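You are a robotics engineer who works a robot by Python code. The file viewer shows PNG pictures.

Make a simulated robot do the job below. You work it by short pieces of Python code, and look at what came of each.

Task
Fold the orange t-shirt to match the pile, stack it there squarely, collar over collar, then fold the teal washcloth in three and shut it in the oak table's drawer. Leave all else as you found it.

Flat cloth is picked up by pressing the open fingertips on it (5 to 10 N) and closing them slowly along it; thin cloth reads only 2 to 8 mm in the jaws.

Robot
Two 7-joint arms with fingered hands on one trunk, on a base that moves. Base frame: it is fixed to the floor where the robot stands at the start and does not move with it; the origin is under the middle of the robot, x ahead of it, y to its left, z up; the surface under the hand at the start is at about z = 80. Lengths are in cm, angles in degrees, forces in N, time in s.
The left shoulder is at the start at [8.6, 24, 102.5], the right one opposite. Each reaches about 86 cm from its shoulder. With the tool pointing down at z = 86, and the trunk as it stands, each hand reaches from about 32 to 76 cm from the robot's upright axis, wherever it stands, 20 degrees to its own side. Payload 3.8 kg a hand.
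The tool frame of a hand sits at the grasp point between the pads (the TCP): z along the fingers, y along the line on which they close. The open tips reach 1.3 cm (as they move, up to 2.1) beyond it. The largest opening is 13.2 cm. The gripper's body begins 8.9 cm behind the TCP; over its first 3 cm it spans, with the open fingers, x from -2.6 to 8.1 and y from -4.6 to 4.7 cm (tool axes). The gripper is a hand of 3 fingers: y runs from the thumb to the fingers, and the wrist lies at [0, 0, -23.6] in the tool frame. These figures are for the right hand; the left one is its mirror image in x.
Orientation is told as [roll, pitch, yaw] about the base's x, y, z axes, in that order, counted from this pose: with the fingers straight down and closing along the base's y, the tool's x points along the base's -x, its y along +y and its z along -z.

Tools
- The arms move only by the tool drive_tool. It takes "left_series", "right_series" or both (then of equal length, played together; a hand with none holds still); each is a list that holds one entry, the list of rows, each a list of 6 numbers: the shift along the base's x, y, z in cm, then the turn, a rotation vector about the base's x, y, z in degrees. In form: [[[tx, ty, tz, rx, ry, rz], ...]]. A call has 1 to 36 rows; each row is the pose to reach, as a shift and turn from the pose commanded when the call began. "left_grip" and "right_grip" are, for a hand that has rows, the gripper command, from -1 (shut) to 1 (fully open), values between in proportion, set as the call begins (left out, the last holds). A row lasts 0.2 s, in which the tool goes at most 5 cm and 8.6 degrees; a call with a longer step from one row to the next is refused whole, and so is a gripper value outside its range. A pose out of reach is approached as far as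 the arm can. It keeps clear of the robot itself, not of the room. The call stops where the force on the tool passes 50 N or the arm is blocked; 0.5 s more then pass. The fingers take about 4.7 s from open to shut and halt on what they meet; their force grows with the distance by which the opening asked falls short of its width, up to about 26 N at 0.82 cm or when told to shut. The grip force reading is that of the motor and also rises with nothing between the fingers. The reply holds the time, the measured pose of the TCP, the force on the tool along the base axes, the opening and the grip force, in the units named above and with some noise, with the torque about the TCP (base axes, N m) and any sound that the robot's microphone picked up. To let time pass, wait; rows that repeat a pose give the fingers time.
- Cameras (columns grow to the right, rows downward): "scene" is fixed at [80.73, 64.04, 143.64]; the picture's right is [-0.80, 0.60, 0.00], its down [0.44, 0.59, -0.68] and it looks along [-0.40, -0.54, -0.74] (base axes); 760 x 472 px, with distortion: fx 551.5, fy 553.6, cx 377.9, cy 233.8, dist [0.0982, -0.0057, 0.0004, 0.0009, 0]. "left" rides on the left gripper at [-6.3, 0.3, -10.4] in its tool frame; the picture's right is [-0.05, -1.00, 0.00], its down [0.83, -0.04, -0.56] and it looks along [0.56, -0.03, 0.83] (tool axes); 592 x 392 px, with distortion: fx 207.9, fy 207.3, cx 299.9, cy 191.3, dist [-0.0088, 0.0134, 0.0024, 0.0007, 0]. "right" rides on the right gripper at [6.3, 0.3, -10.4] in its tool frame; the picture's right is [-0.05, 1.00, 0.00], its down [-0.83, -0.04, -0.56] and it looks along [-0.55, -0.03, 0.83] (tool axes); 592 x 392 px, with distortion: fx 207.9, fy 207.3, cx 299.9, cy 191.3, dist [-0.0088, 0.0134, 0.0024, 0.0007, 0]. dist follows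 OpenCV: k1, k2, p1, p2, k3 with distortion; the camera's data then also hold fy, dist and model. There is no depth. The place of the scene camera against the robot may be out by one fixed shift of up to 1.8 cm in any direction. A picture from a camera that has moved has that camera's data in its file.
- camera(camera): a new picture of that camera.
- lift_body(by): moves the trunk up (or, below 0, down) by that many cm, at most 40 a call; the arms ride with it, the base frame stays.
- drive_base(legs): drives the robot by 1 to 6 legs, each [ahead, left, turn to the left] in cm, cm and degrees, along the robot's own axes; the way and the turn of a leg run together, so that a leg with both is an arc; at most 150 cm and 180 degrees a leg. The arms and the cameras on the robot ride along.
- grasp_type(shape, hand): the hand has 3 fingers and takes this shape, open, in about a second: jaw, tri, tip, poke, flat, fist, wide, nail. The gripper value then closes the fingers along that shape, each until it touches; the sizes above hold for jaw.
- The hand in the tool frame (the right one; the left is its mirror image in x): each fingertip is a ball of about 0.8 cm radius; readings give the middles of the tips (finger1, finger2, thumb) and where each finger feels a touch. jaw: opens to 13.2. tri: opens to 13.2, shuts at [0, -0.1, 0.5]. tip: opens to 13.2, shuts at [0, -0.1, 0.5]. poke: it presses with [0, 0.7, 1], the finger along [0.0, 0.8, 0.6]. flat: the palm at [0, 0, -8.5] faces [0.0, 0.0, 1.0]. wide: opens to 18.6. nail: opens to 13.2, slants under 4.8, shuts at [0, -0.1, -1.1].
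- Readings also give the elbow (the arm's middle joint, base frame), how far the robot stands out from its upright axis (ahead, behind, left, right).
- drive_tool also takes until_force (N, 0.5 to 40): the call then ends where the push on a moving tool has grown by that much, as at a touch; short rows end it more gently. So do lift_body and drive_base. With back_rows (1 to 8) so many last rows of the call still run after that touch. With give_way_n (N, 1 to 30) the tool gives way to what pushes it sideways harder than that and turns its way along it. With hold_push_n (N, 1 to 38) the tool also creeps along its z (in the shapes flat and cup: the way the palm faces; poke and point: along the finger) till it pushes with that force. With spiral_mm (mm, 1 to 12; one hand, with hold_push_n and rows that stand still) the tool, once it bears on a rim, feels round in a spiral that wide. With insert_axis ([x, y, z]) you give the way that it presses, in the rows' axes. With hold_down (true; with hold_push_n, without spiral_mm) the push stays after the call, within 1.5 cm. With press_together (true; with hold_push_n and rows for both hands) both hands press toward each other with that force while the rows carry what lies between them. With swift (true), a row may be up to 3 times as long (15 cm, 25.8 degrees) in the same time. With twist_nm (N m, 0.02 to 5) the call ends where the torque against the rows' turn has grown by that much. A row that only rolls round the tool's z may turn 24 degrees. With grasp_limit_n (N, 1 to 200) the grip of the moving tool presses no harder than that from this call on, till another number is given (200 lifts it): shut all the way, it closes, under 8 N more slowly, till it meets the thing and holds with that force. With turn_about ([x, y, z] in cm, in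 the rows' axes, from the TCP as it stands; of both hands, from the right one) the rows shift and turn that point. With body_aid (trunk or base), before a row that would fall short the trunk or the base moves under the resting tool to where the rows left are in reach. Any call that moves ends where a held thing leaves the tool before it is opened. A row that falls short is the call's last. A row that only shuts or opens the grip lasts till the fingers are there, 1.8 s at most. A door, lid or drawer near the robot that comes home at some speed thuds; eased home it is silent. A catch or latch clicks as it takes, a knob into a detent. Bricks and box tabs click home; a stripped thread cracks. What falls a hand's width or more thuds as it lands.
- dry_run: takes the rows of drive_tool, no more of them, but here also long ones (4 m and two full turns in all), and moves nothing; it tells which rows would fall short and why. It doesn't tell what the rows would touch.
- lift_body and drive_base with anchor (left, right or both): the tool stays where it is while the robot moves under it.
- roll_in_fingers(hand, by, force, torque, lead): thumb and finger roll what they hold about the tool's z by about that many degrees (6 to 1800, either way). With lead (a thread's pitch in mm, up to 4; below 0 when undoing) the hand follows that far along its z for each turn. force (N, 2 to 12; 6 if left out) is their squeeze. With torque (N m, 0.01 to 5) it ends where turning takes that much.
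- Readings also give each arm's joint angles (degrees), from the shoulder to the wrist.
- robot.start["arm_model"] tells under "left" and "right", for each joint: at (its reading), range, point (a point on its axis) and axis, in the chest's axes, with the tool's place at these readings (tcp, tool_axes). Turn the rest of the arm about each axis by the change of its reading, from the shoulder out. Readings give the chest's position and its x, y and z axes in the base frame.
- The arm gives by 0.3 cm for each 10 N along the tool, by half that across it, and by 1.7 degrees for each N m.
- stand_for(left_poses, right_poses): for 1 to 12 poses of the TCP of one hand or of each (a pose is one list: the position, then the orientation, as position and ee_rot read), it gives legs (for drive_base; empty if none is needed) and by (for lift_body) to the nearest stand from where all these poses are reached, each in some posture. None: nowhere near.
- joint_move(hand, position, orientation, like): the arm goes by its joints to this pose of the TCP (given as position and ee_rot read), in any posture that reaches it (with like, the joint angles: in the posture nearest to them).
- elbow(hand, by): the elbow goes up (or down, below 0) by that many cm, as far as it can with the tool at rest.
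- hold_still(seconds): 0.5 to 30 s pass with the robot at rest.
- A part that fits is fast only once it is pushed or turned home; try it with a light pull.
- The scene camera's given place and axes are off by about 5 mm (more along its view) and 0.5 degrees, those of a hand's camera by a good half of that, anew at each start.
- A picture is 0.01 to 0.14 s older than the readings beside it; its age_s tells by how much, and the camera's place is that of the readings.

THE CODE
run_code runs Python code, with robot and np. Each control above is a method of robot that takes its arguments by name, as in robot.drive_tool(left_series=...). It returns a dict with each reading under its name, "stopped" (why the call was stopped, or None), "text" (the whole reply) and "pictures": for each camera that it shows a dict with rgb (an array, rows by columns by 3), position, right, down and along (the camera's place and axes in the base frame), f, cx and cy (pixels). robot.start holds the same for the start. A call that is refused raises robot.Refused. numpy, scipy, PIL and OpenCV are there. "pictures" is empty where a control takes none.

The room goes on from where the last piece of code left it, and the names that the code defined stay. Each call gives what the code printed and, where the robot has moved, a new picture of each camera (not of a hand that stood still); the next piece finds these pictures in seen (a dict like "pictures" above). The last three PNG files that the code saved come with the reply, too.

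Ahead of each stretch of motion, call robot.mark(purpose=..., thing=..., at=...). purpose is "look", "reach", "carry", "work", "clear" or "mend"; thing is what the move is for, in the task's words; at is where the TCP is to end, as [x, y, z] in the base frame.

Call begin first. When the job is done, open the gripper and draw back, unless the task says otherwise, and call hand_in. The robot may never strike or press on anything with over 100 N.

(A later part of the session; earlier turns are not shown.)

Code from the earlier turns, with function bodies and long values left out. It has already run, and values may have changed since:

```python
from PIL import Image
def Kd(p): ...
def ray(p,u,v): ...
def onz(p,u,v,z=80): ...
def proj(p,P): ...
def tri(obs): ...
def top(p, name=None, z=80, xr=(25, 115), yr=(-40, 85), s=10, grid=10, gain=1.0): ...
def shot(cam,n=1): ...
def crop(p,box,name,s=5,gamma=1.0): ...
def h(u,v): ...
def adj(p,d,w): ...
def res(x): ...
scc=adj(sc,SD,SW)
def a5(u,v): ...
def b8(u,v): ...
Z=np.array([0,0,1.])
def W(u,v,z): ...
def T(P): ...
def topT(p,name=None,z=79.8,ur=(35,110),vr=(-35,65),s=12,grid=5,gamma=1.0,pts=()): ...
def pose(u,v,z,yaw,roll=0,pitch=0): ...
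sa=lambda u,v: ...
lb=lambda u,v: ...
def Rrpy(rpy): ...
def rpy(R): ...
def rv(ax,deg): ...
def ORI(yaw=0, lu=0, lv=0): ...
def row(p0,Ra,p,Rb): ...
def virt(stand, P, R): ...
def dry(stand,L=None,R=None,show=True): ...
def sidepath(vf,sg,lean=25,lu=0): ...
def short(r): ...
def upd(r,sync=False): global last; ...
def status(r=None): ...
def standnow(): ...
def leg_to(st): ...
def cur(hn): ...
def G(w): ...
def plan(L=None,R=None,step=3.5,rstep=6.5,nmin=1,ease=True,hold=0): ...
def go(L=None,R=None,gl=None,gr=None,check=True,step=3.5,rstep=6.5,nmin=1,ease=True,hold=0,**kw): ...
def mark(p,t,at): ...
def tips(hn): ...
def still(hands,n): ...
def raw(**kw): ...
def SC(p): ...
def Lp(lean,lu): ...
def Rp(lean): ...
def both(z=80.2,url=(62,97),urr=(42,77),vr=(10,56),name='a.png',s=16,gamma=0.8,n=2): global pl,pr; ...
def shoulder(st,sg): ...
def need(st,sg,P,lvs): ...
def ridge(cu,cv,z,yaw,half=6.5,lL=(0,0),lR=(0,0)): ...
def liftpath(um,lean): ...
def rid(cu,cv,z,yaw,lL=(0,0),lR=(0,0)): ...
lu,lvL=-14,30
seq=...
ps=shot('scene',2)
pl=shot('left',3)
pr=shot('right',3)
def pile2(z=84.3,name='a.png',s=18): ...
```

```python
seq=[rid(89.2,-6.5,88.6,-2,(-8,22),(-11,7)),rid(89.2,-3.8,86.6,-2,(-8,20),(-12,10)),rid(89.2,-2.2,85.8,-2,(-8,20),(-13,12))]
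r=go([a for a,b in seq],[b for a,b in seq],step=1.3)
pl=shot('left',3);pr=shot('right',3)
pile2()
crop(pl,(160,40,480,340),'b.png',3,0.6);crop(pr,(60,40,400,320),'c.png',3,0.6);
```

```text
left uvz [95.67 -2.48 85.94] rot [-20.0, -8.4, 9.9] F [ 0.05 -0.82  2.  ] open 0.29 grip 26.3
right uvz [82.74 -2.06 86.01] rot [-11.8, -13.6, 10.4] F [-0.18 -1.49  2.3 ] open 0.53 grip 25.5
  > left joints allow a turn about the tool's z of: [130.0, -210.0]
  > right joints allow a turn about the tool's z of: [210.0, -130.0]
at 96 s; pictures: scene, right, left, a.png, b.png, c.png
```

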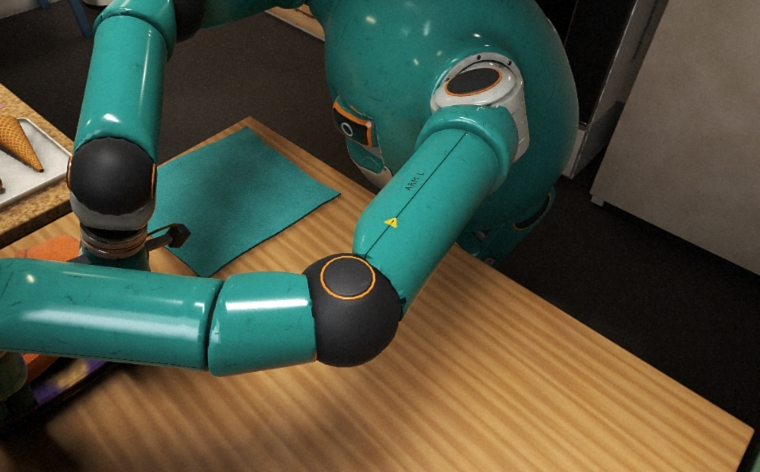

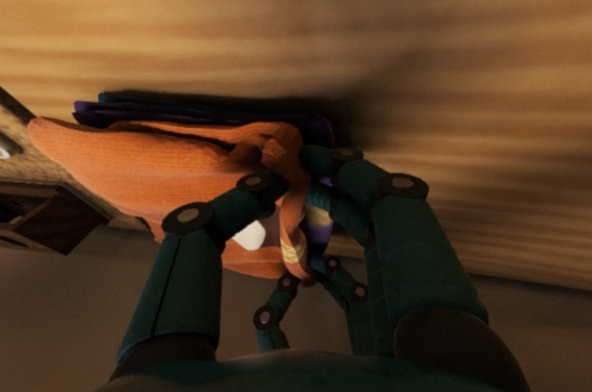

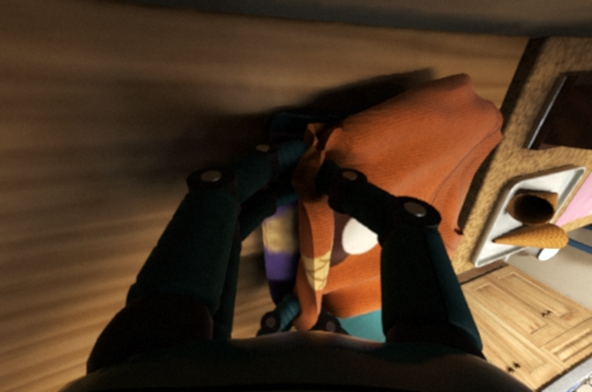

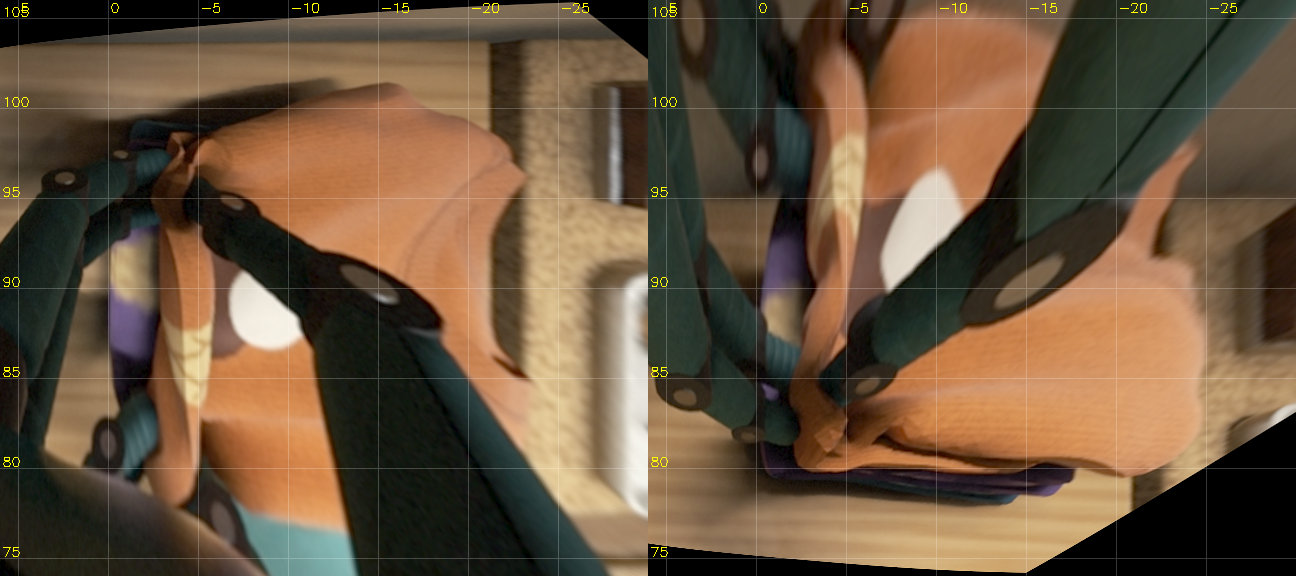

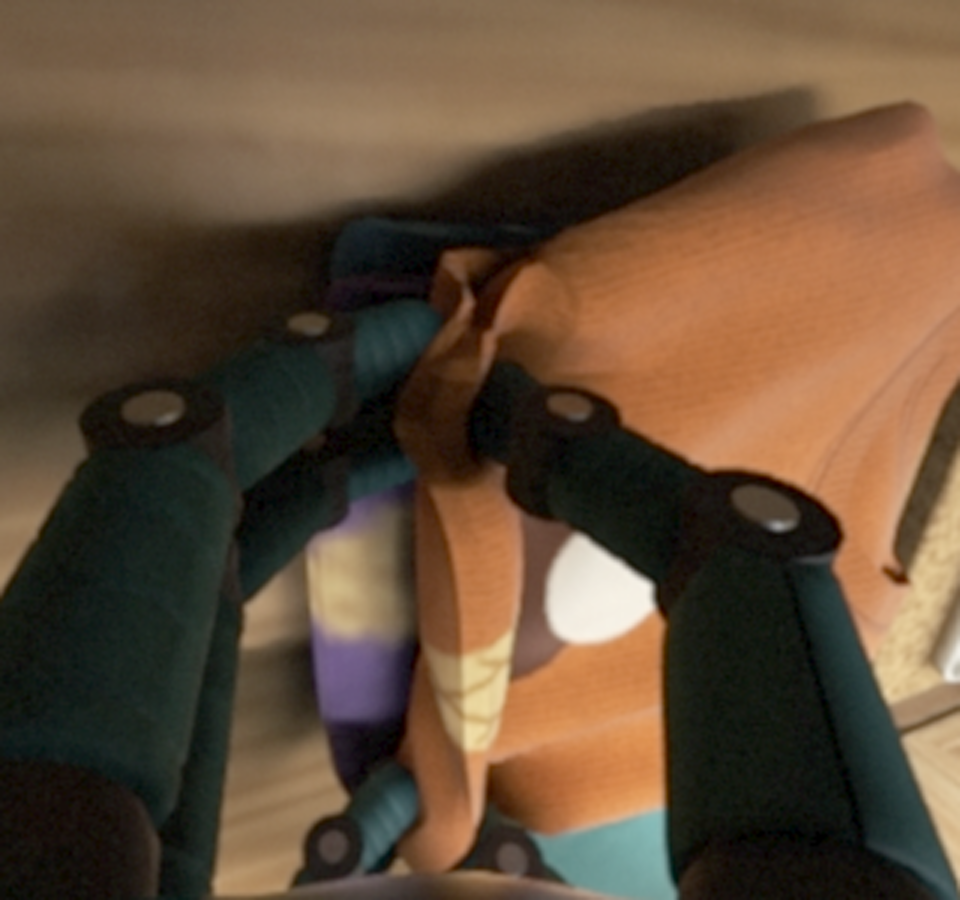

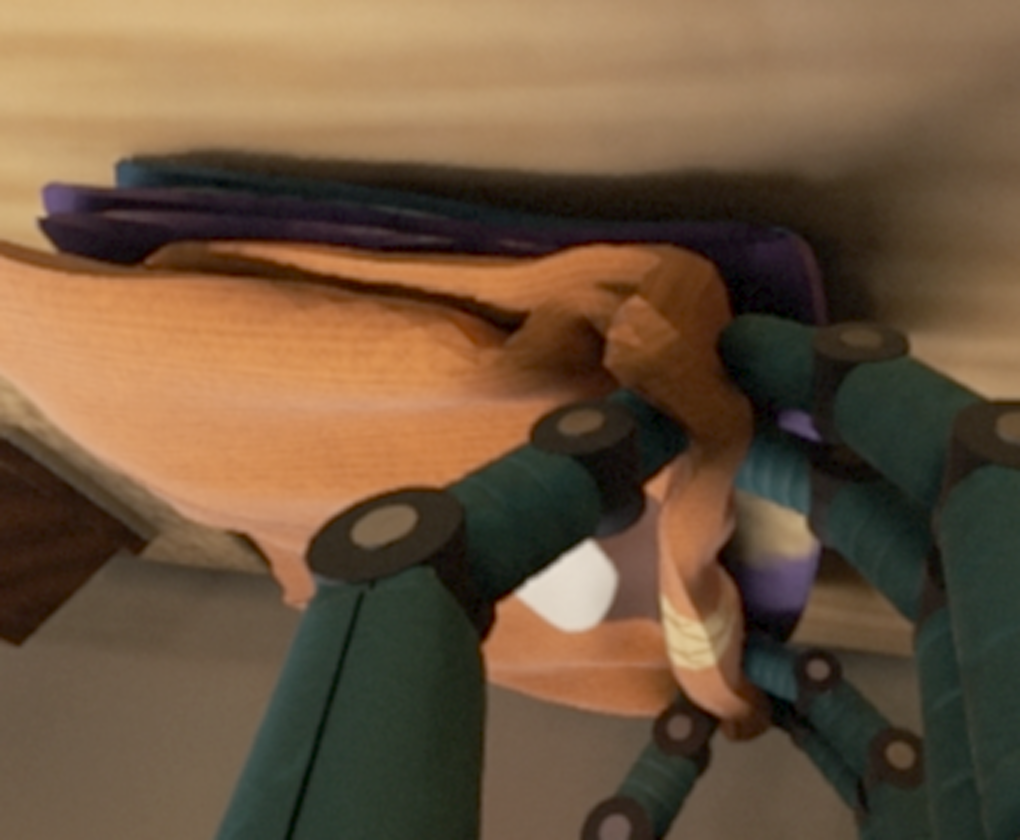

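```python
seq=[rid(89.2,-1.9,86.4,-3.5,(-7,20),(-14,12)),rid(89.2,-1.1,86.4,-8.5,(-5,20),(-15,12))]
r=go([a for a,b in seq],[b for a,b in seq],step=0.6,rstep=2)
pl=shot('left',3);pr=shot('right',3)
pile2(85.2)
```

```text
left uvz [95.57 -2.   86.28] rot [-18.8, -7.7, 3.6] F [0.6 0.5 0.7] open 0.29 grip 26.1
right uvz [82.78 -0.03 86.27] rot [-9.9, -16.3, 3.5] F [ 0.97 -0.79  0.8 ] open 0.53 grip 26.2
  > left joints allow a turn about the tool's z of: [120.0, -220.0]
  > right joints allow a turn about the tool's z of: [200.0, -140.0]
at 102 s; pictures: scene, right, left, a.png
```

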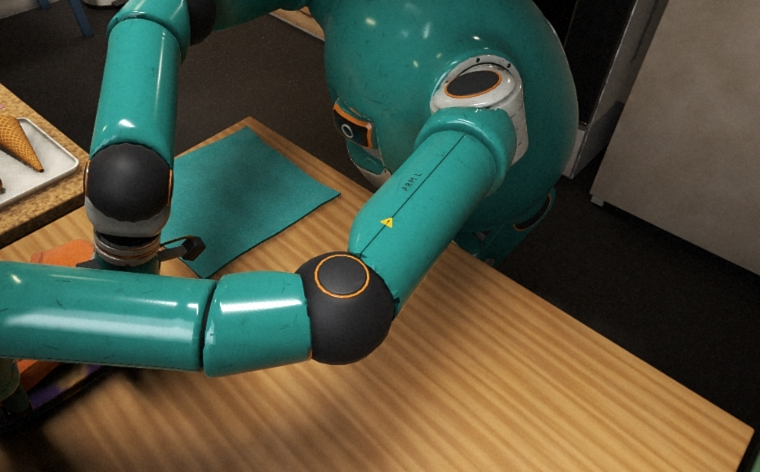

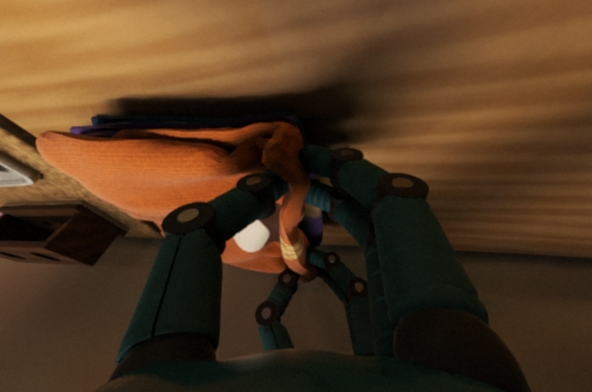

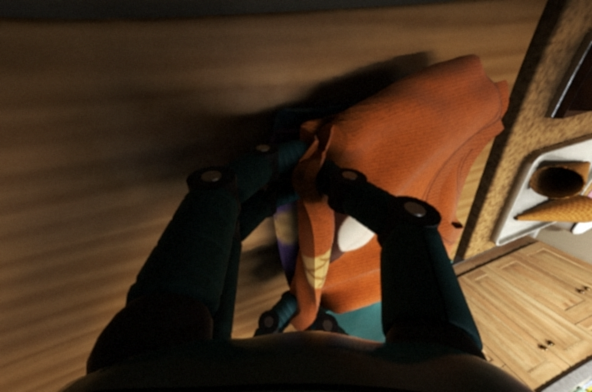

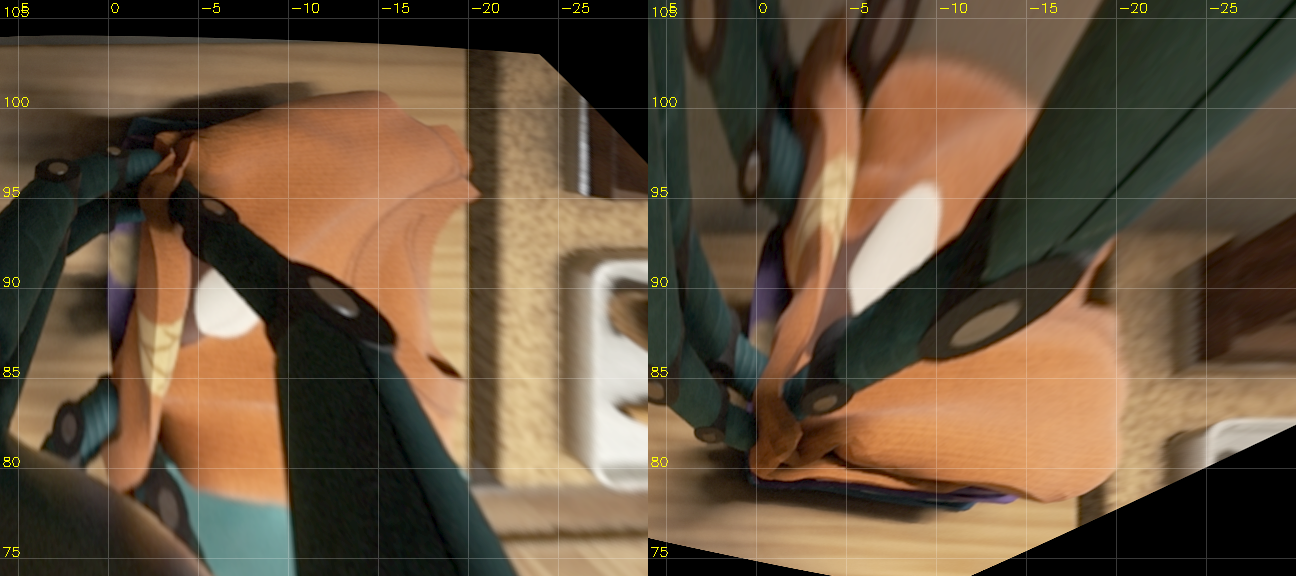

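```python
ps=shot('scene',4);pl=shot('left',5);pr=shot('right',5)
crop(pl,(320,40,540,300),'a.png',4,0.6);crop(pr,(20,100,300,300),'b.png',4,0.6);crop(ps,(0,210,160,440),'c.png',4,0.6);
```

```text
at 102 s; pictures: a.png, b.png, c.png
```

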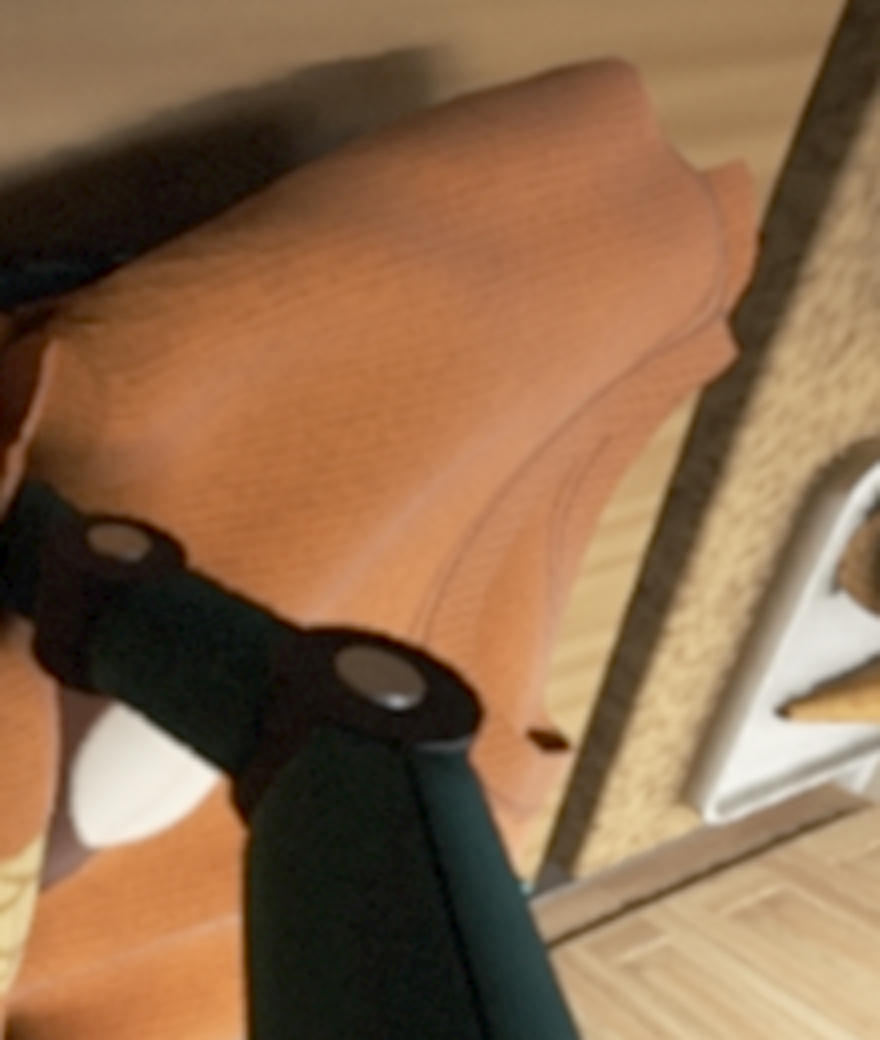

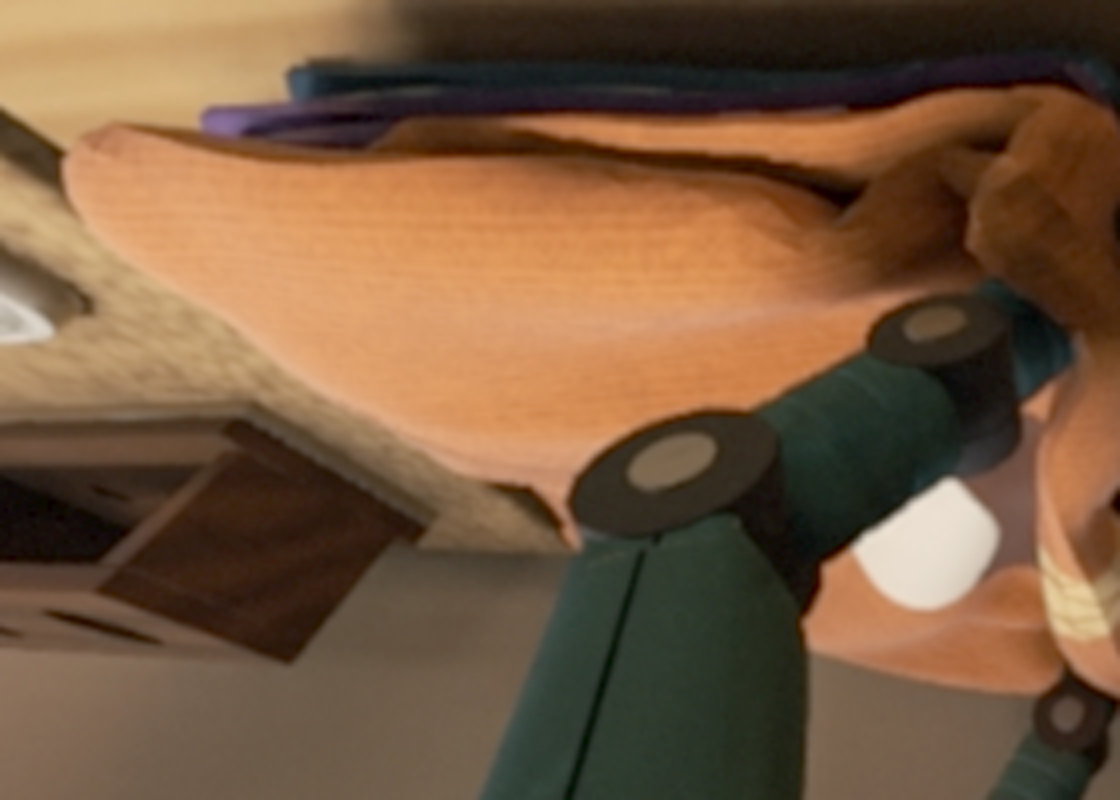

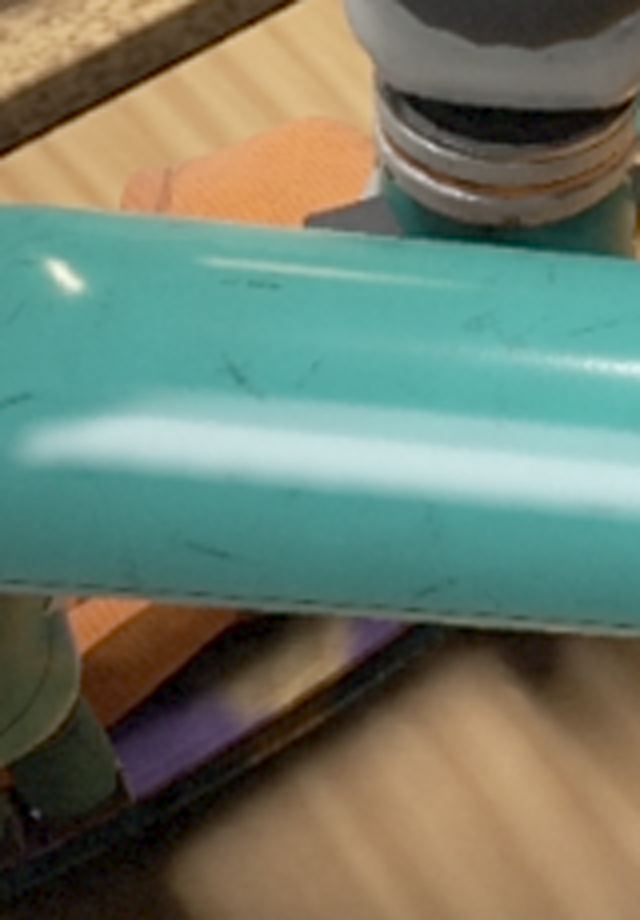

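```python
status()
for n,o in[('near collar',[(pl,462.5,226.3),(SC(ps),32,255)]),('far collar',[(pl,504.5,128),(pr,163,237)]),('near shoulder',[(pr,42,134),(SC(ps),82,239.5)]),('scoop',[(pl,357,232),(pr,251,235)])]:
    X,e=tri(o);print(n,T(X),e)
print('pile near collar',T([86.38,-6.34,82.53]),'scoop',T([89.49,8.11,82.9]),'shoulder',T([82.23,-4.55,82.86]),'fold',T([79.44,14.13,83.04]))
```

```text
left uvz [95.57 -2.   86.28] rot [-18.8, -7.7, 3.6] F [0.6 0.5 0.7] open 0.29 grip 26.1
right uvz [82.78 -0.03 86.27] rot [-9.9, -16.3, 3.5] F [ 0.97 -0.79  0.8 ] open 0.53 grip 26.2
near collar [ 84.41 -20.56  84.76] [0.05, 0.05]
far collar [ 94.81 -22.46  84.23] [0.04, 0.04]
near shoulder [ 78.64 -19.01  84.29] [0.04, 0.04]
scoop [89.84 -6.25 86.02] [0.15, 0.15]
pile near collar [ 83.7  -22.27  82.53] scoop [89.44 -8.65 82.9 ] shoulder [ 79.96 -19.74  82.86] fold [80.68 -0.87 83.04]
at 102 s; pictures: none, as the robot has not moved
```

```python
a,b=rid(89.2,-1.7,86.3,-5,(-5,20),(-15,12))
r=go([a],[b],step=0.6,rstep=2)
mark('clear','orange t-shirt',W(95.6,0.5,87.3))
a,b=rid(89.2,0.8,87.3,-5,(-5,20),(-17,10))
r=go([a],[b],gl=5.2,gr=5.2,nmin=8,ease=False)
pl=shot('left',3);pr=shot('right',3)
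pile2(85.0)
```

```text
left uvz [95.57 -2.25 86.38] rot [-19.8, -6.9, 6.6] F [0.27 0.87 0.6 ] open 0.29 grip 26.2
right uvz [82.8  -1.17 86.31] rot [-10.9, -15.8, 7.2] F [-0.21  1.06  1.  ] open 0.53 grip 26.4
  > left joints allow a turn about the tool's z of: [120.0, -220.0]
  > right joints allow a turn about the tool's z of: [200.0, -140.0]
left uvz [95.7   0.26 87.19] rot [-19.4, -6.5, 7.0] F [0.41 0.53 0.1 ] open 5.19 grip 0.0
right uvz [82.8   1.33 87.23] rot [-8.8, -17.6, 7.0] F [ 0.17  0.37 -0.4 ] open 5.33 grip 0.0
  > left joints allow a turn about the tool's z of: [120.0, -220.0]
  > right joints allow a turn about the tool's z of: [200.0, -140.0]
at 105 s; pictures: scene, right, left, a.png
```

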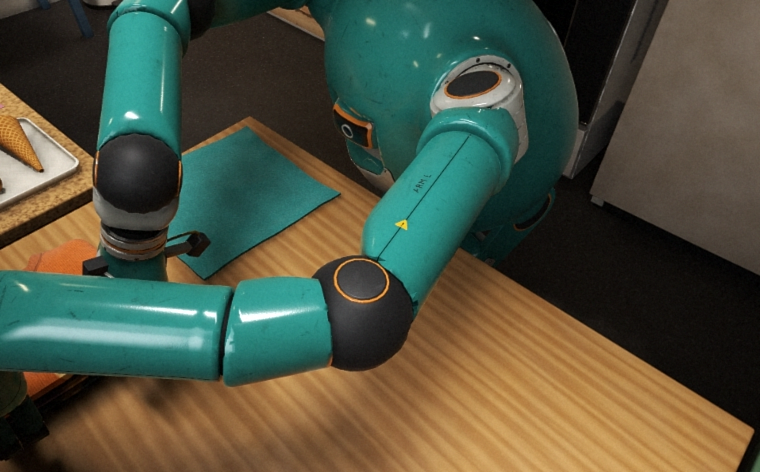

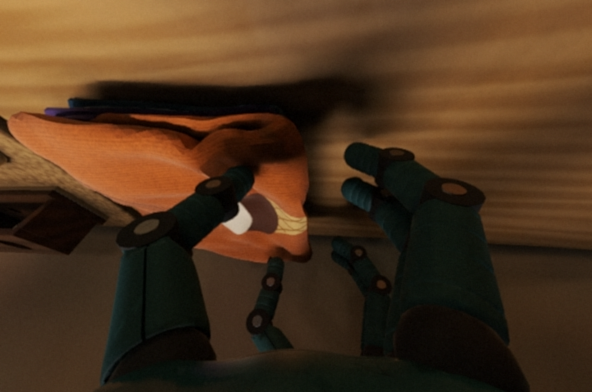

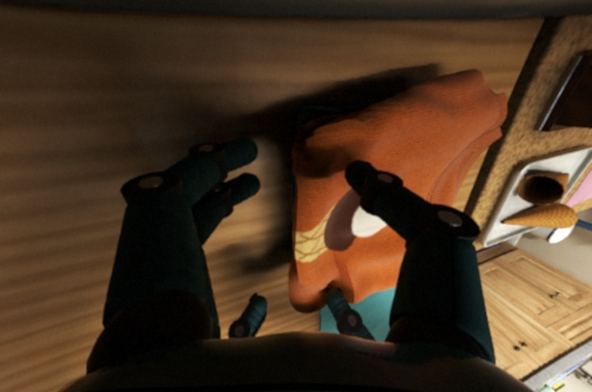

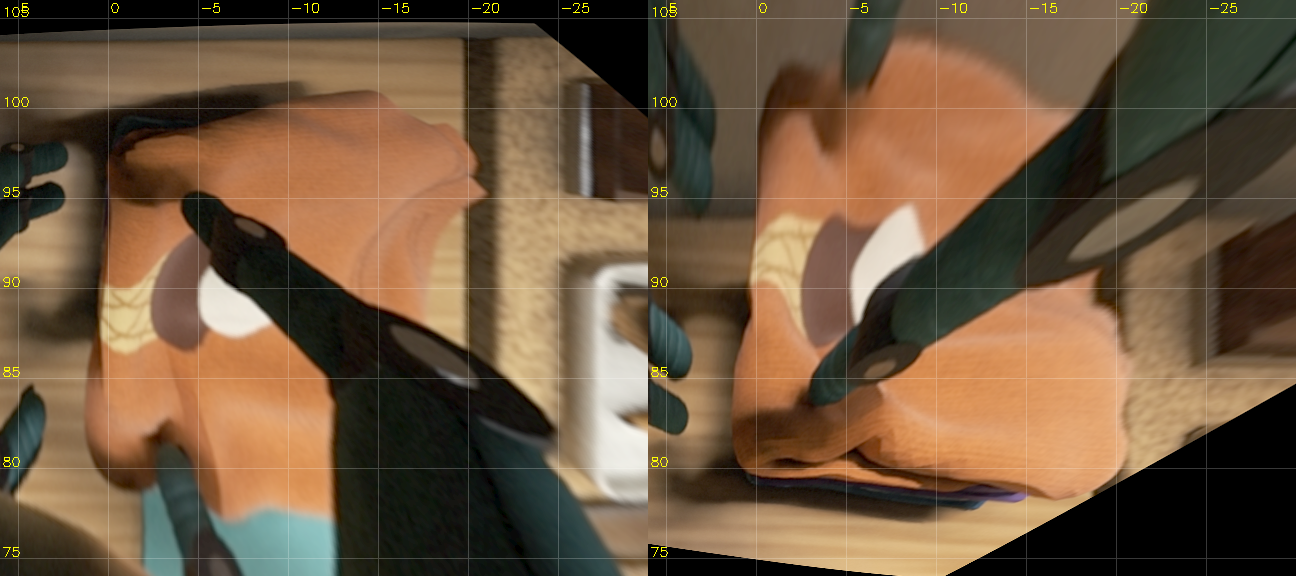

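```python
mark('clear','orange t-shirt',W(90,6,100))
r=go([(W(95.3,1.5,91),ORI(-5,-5,16)),(W(91,4,99),ORI(0,0,10))],[(W(82,2,91),ORI(-5,-15,8)),(W(73,-5,99),ORI(0,-5,0))],step=2.5)
pl=shot('left',4);pr=shot('right',4);ps=shot('scene',3)
pile2(85.0)
crop(pl,(300,40,560,260),'b.png',4,0.6);crop(pr,(160,120,400,300),'c.png',4,0.6);
```

```text
left uvz [91.03  3.88 98.95] rot [-10.0, -0.2, 10.7] F [0.06 0.29 0.2 ] open 5.19 grip 0.1
right uvz [72.99 -4.96 98.96] rot [-0.1, -5.4, 10.6] F [0.25 0.26 0.  ] open 5.33 grip 0.0
  > left joints allow a turn about the tool's z of: [130.0, -210.0]
  > right joints allow a turn about the tool's z of: [210.0, -140.0]
at 108 s; pictures: scene, right, left, a.png, b.png, c.png
```

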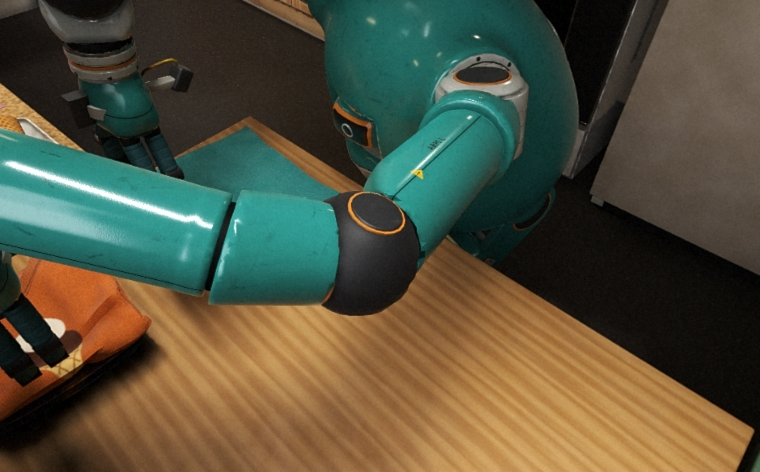

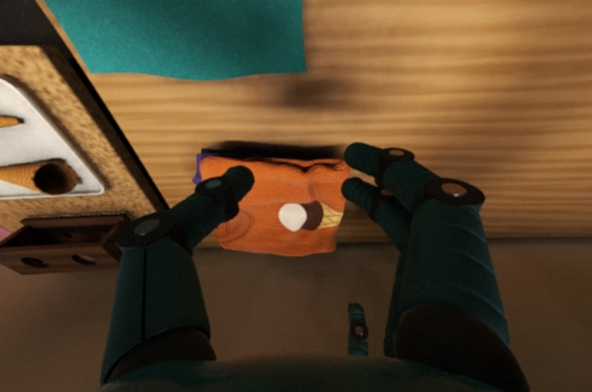

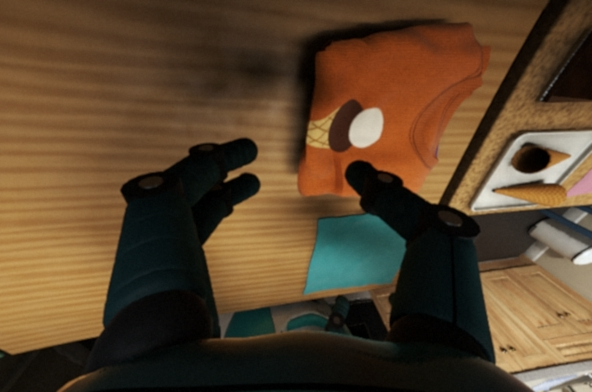

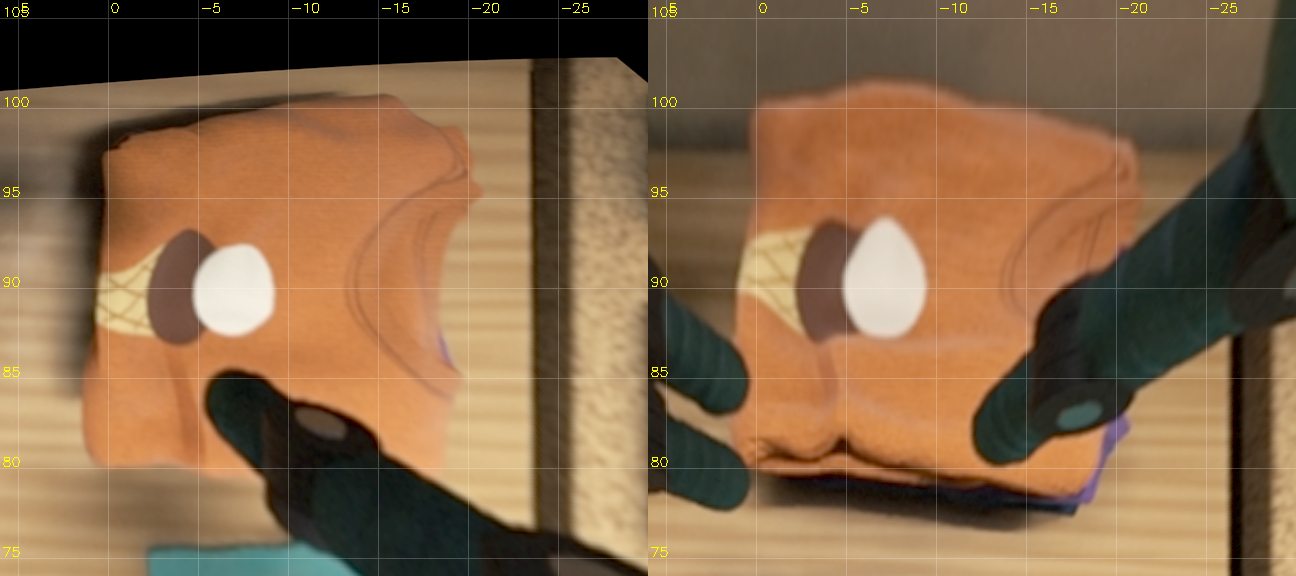

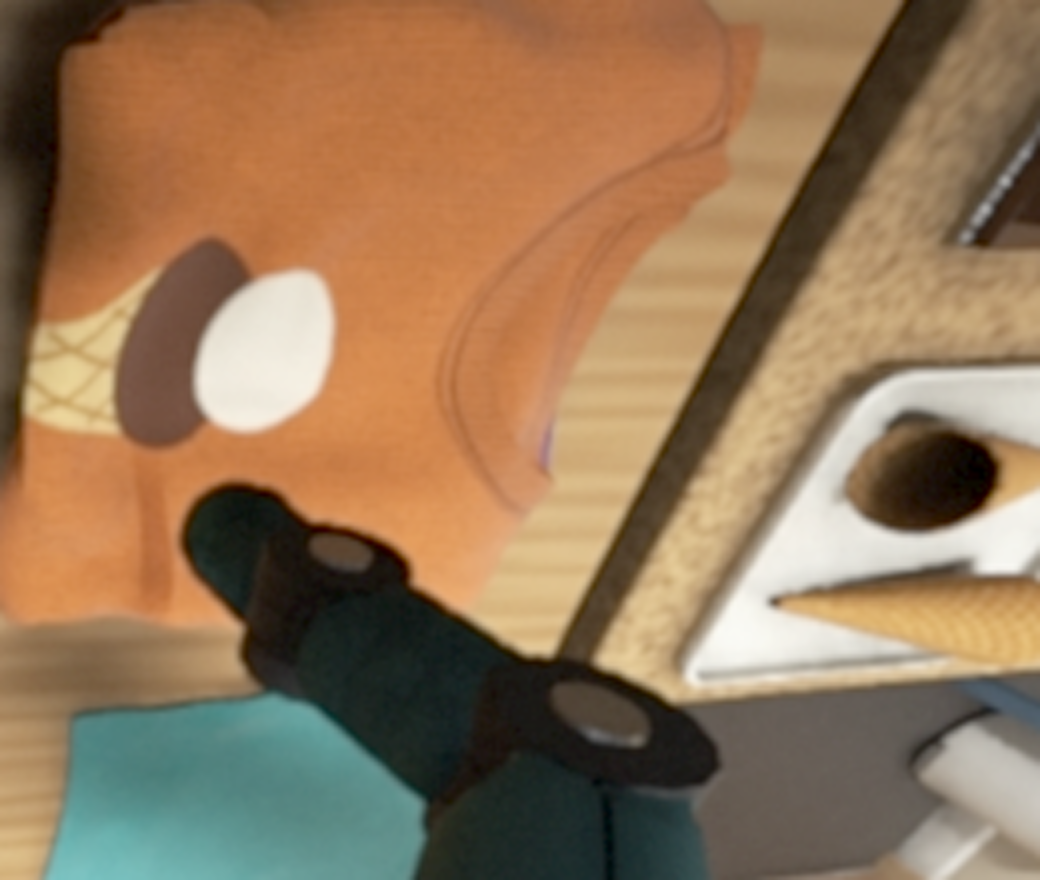

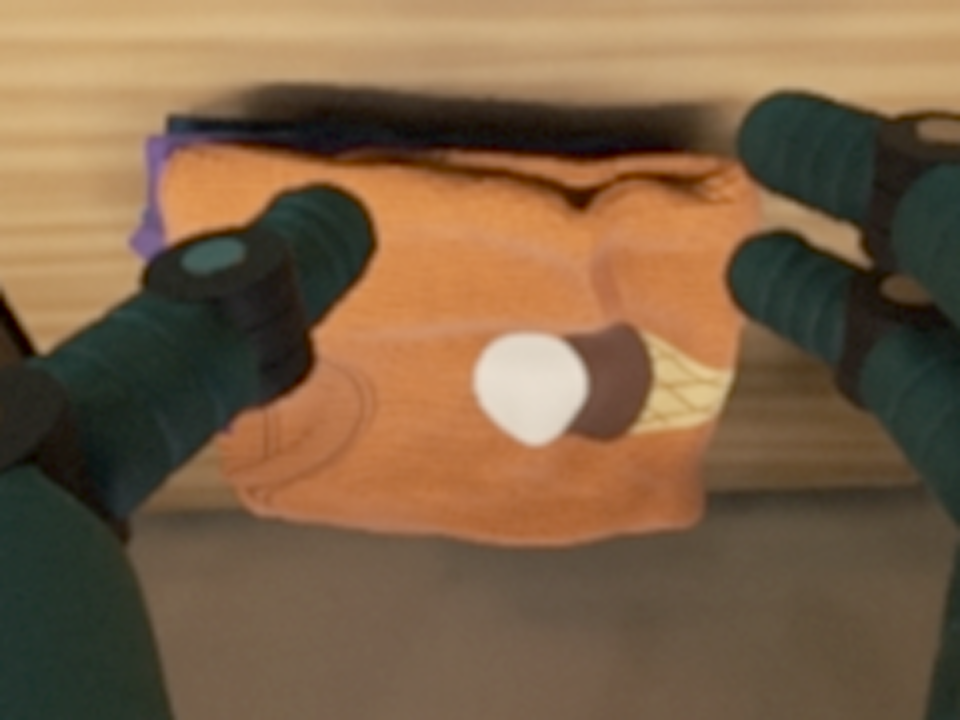

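```python
lb=lambda u,v:(300+u/4-.4,40+v/4-.4); rb=lambda u,v:(160+u/4-.4,120+v/4-.4)
for n,a,b in[('scoop top',(333,335),(474,385)),('scoop c',(263,352),(531,386)),('scoop bottom',(194,372),(588,384)),('brown bottom',(117,380),(652,378)),('neck front',(437,380),(376,403)),('cone edge',(24,370),(730,392)),('wrinkle',(152,590),(592,215)),('fold far',(64,55),(700,520))]:
    X,e=tri([(pl,*lb(*a)),(pr,*rb(*b))]);print(n,T(X),e)
crop(ps,(0,240,180,450),'a.png',5,0.65);crop(pl,(280,0,520,120),'b.png',5,0.5);
```

```text
scoop top [90.43 -9.45 84.56] [0.06, 0.06]
scoop c [90.05 -6.98 85.08] [0.13, 0.13]
scoop bottom [89.58 -4.64 85.54] [0.16, 0.16]
brown bottom [89.36 -2.14 85.6 ] [0.12, 0.12]
neck front [ 89.45 -12.88  86.07] [0.33, 0.33]
cone edge [89.83  0.86 86.08] [0.11, 0.11]
wrinkle [81.6  -4.38 85.51] [0.0, 0.0]
fold far [97.53  0.26 86.43] [0.35, 0.35]
at 108 s; pictures: a.png, b.png
```

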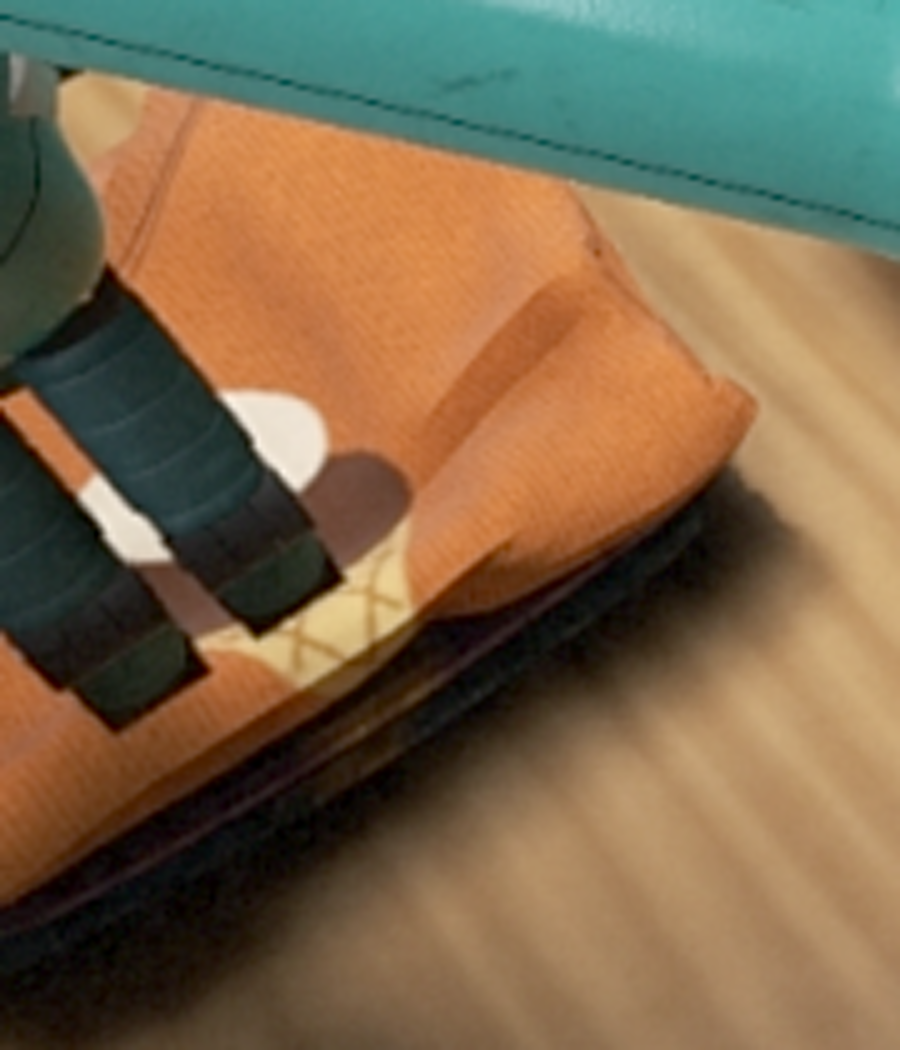

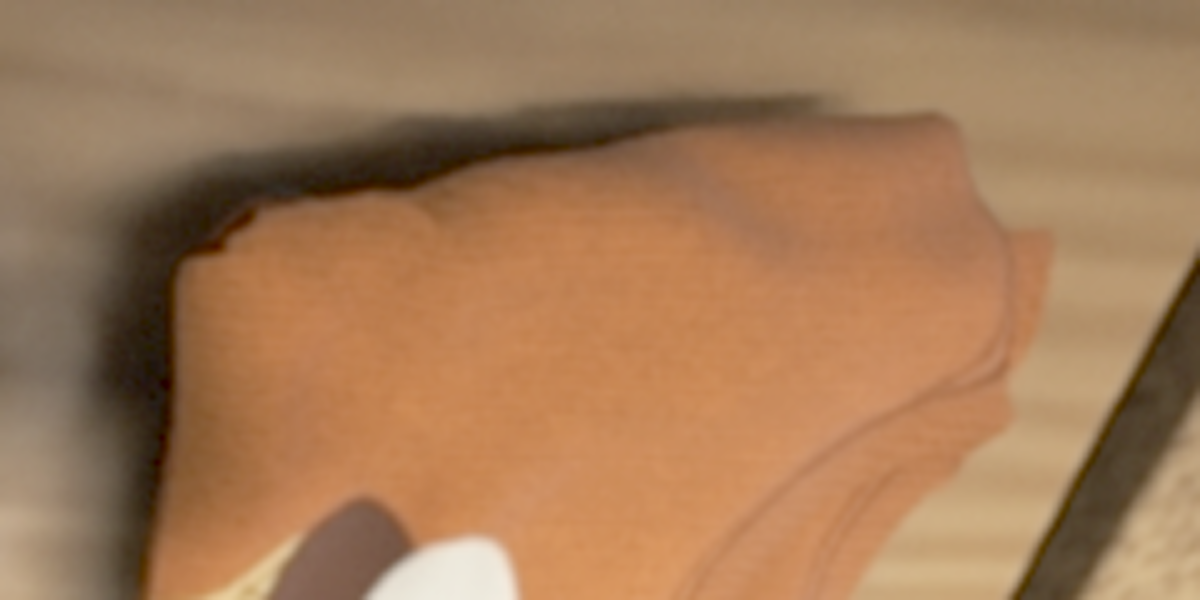

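```python
for n,uv in[('oven foot',(416,101)),('cabinet foot',(330,55)),('fridge foot',(597,203)),('oven foot2',(572,178)),('blue leg',(87,37))]:print(n,T(onz(scc,*uv,0)))
CA=np.array([0.998,-0.052]);CB=np.array([0.052,0.998]);CC=np.array([56.6,-16.45])
def CW(a,b,z):
    p=CC+(a-13.05)*CA+b*CB;return W(p[0],p[1],z)
def CO(lean):  # closing along the cloth's depth; wrist leans away from the robot by lean
    return rv(Z,-3)@ORI(90,lean,0)
HB=10.3
def cpath(pts): return [(CW(a,HB,z),CO(l)) for a,z,l in pts],[(CW(a,-HB,z),CO(l)) for a,z,l in pts]
p1=[(3,88,0),(3,81.3,0),(8,87,20),(14,83,45),(18,85,45),(20,90,10),(23,81.3,0),(18,87,-20),(12,84,-45),(8,86,-45)]
for st in[(6,-16.5,-3),(9,-16.5,-3),(12,-16.5,-3),(9,-12,-6)]:
    print(st,short(dry(st,*cpath(p1),False)))
```

```text
oven foot [-79.34 -82.65   0.  ]
cabinet foot [ -80.52 -139.      0.  ]
fridge foot [-73.54   8.21   0.  ]
oven foot2 [-79.81  -5.31   0.  ]
blue leg [  -8.15 -236.81    0.  ]
(6, -16.5, -3) left: row 5, 10 (row 5: joint 3, 6 at its end (1 is at the shoulder); short by 2.1 cm and 0.0 degrees; the last pose is in reach with the trunk moved by -5.0 cm | right: row 5, 6 (row 5: joint 6 at its end (1 is at the shoulder); short by 4.0 cm and 0.0 degrees
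(9, -16.5, -3) left: row 9, 10 (row 9: joint 1, 3, 4 at its end (1 is at the shoulder); short by 1.0 cm and 3.0 degrees; the last pose is in reach with the trunk moved by 10.0 cm | right: row 5, 10 (row 5: joint 5, 6 at its end (1 is at the shoulder); short by 0.7 cm and 0.0 degrees; the last pose is in reach with the trunk moved by 5.0 cm
(12, -16.5, -3) left: row 9, 10 (row 9: joint 4 at its end (1 is at the shoulder); short by 2.8 cm and 11.0 degrees; the last pose is in reach with the trunk moved by -20.0 cm | right: row 9, 10 (row 9: joint 4 at its end (1 is at the shoulder); short by 0.7 cm and 3.0 degrees; the last pose is in reach with the trunk moved by 10.0 cm
(9, -12, -6) left: row 9, 10 (row 9: joint 4 at its end (1 is at the shoulder); short by 0.4 cm and 2.0 degrees; the last pose is in reach with the trunk moved by 10.0 cm | right: row 5, 10 (row 5: joint 6 at its end (1 is at the shoulder); short by 1.7 cm and 0.0 degrees; the last pose is in reach with the trunk moved by 10.0 cm
at 108 s; pictures: scene
```

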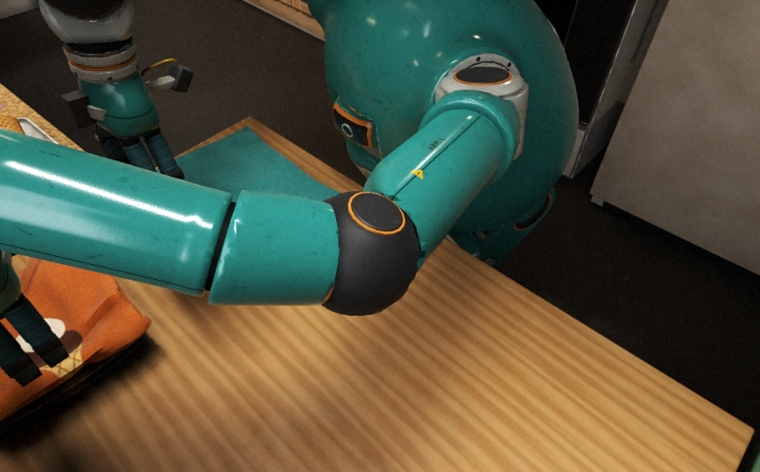

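```python
for ln in(30,35):
  p1=[(3,88,0),(3,81.3,0),(8,87,ln/2),(14,83,ln),(18,85,ln),(20,90,10),(23,81.3,0),(18,87,-ln/2),(12,84,-ln),(8,86,-ln)]
  for st in[(4,-16.5,-3),(6,-16.5,-3),(8,-16.5,-3),(6,-12,-6)]:
    print(ln,st,short(dry(st,*cpath(p1),False)))
```

```text
30 (4, -16.5, -3) OK
30 (6, -16.5, -3) OK
30 (8, -16.5, -3) OK
30 (6, -12, -6) OK
35 (4, -16.5, -3) right: row 5 (row 5: joint 6 at its end (1 is at the shoulder); short by 1.9 cm and 0.0 degrees
35 (6, -16.5, -3) left: row 10 (row 10: joint 4 at its end (1 is at the shoulder); short by 0.9 cm and 0.0 degrees
35 (8, -16.5, -3) left: row 10 (row 10: joint 4 at its end (1 is at the shoulder); short by 3.1 cm and 0.0 degrees
35 (6, -12, -6) right: row 5 (row 5: joint 6 at its end (1 is at the shoulder); short by 0.4 cm and 0.0 degrees
at 108 s; pictures: scene
```

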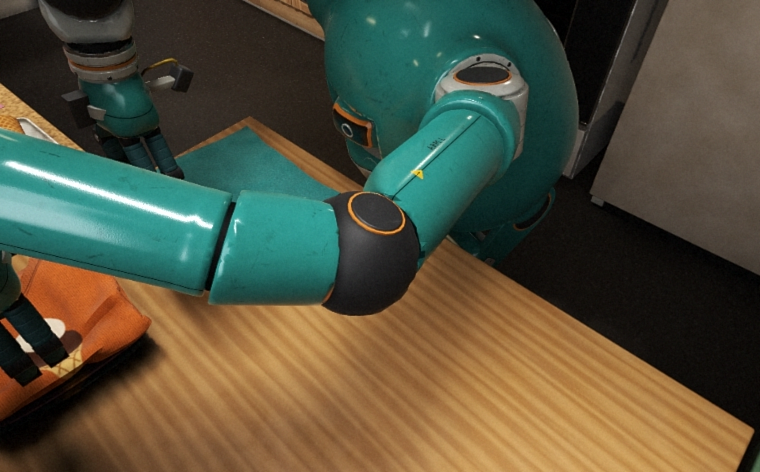

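```python
mark('reach','teal washcloth',CW(3,HB,81.3))
lg=leg_to((5.5,-14,-4));print(lg)
r=upd(robot.drive_base(legs=[lg]),True);status(r);print(standnow())
ps=shot('scene',3);pl=shot('left',2);pr=shot('right',2)
topT(SC(ps),'a.png',z=79.9,ur=(36,106),vr=(-36,10),s=16)
```

```text
[-15.655327430155646, -17.548486006578877, 14.399999999999999]
left uvz [69.    6.69 98.91] rot [-10.1, -0.2, 24.9] F [0.33 0.14 0.  ] open 5.19 grip 0.1
right uvz [53.74 -6.34 98.95] rot [-0.1, -5.4, 24.8] F [ 0.45  0.22 -0.5 ] open 5.33 grip 0.0
[  5.34 -13.84  -4.4 ]
at 110 s; pictures: scene, right, left, a.png
```

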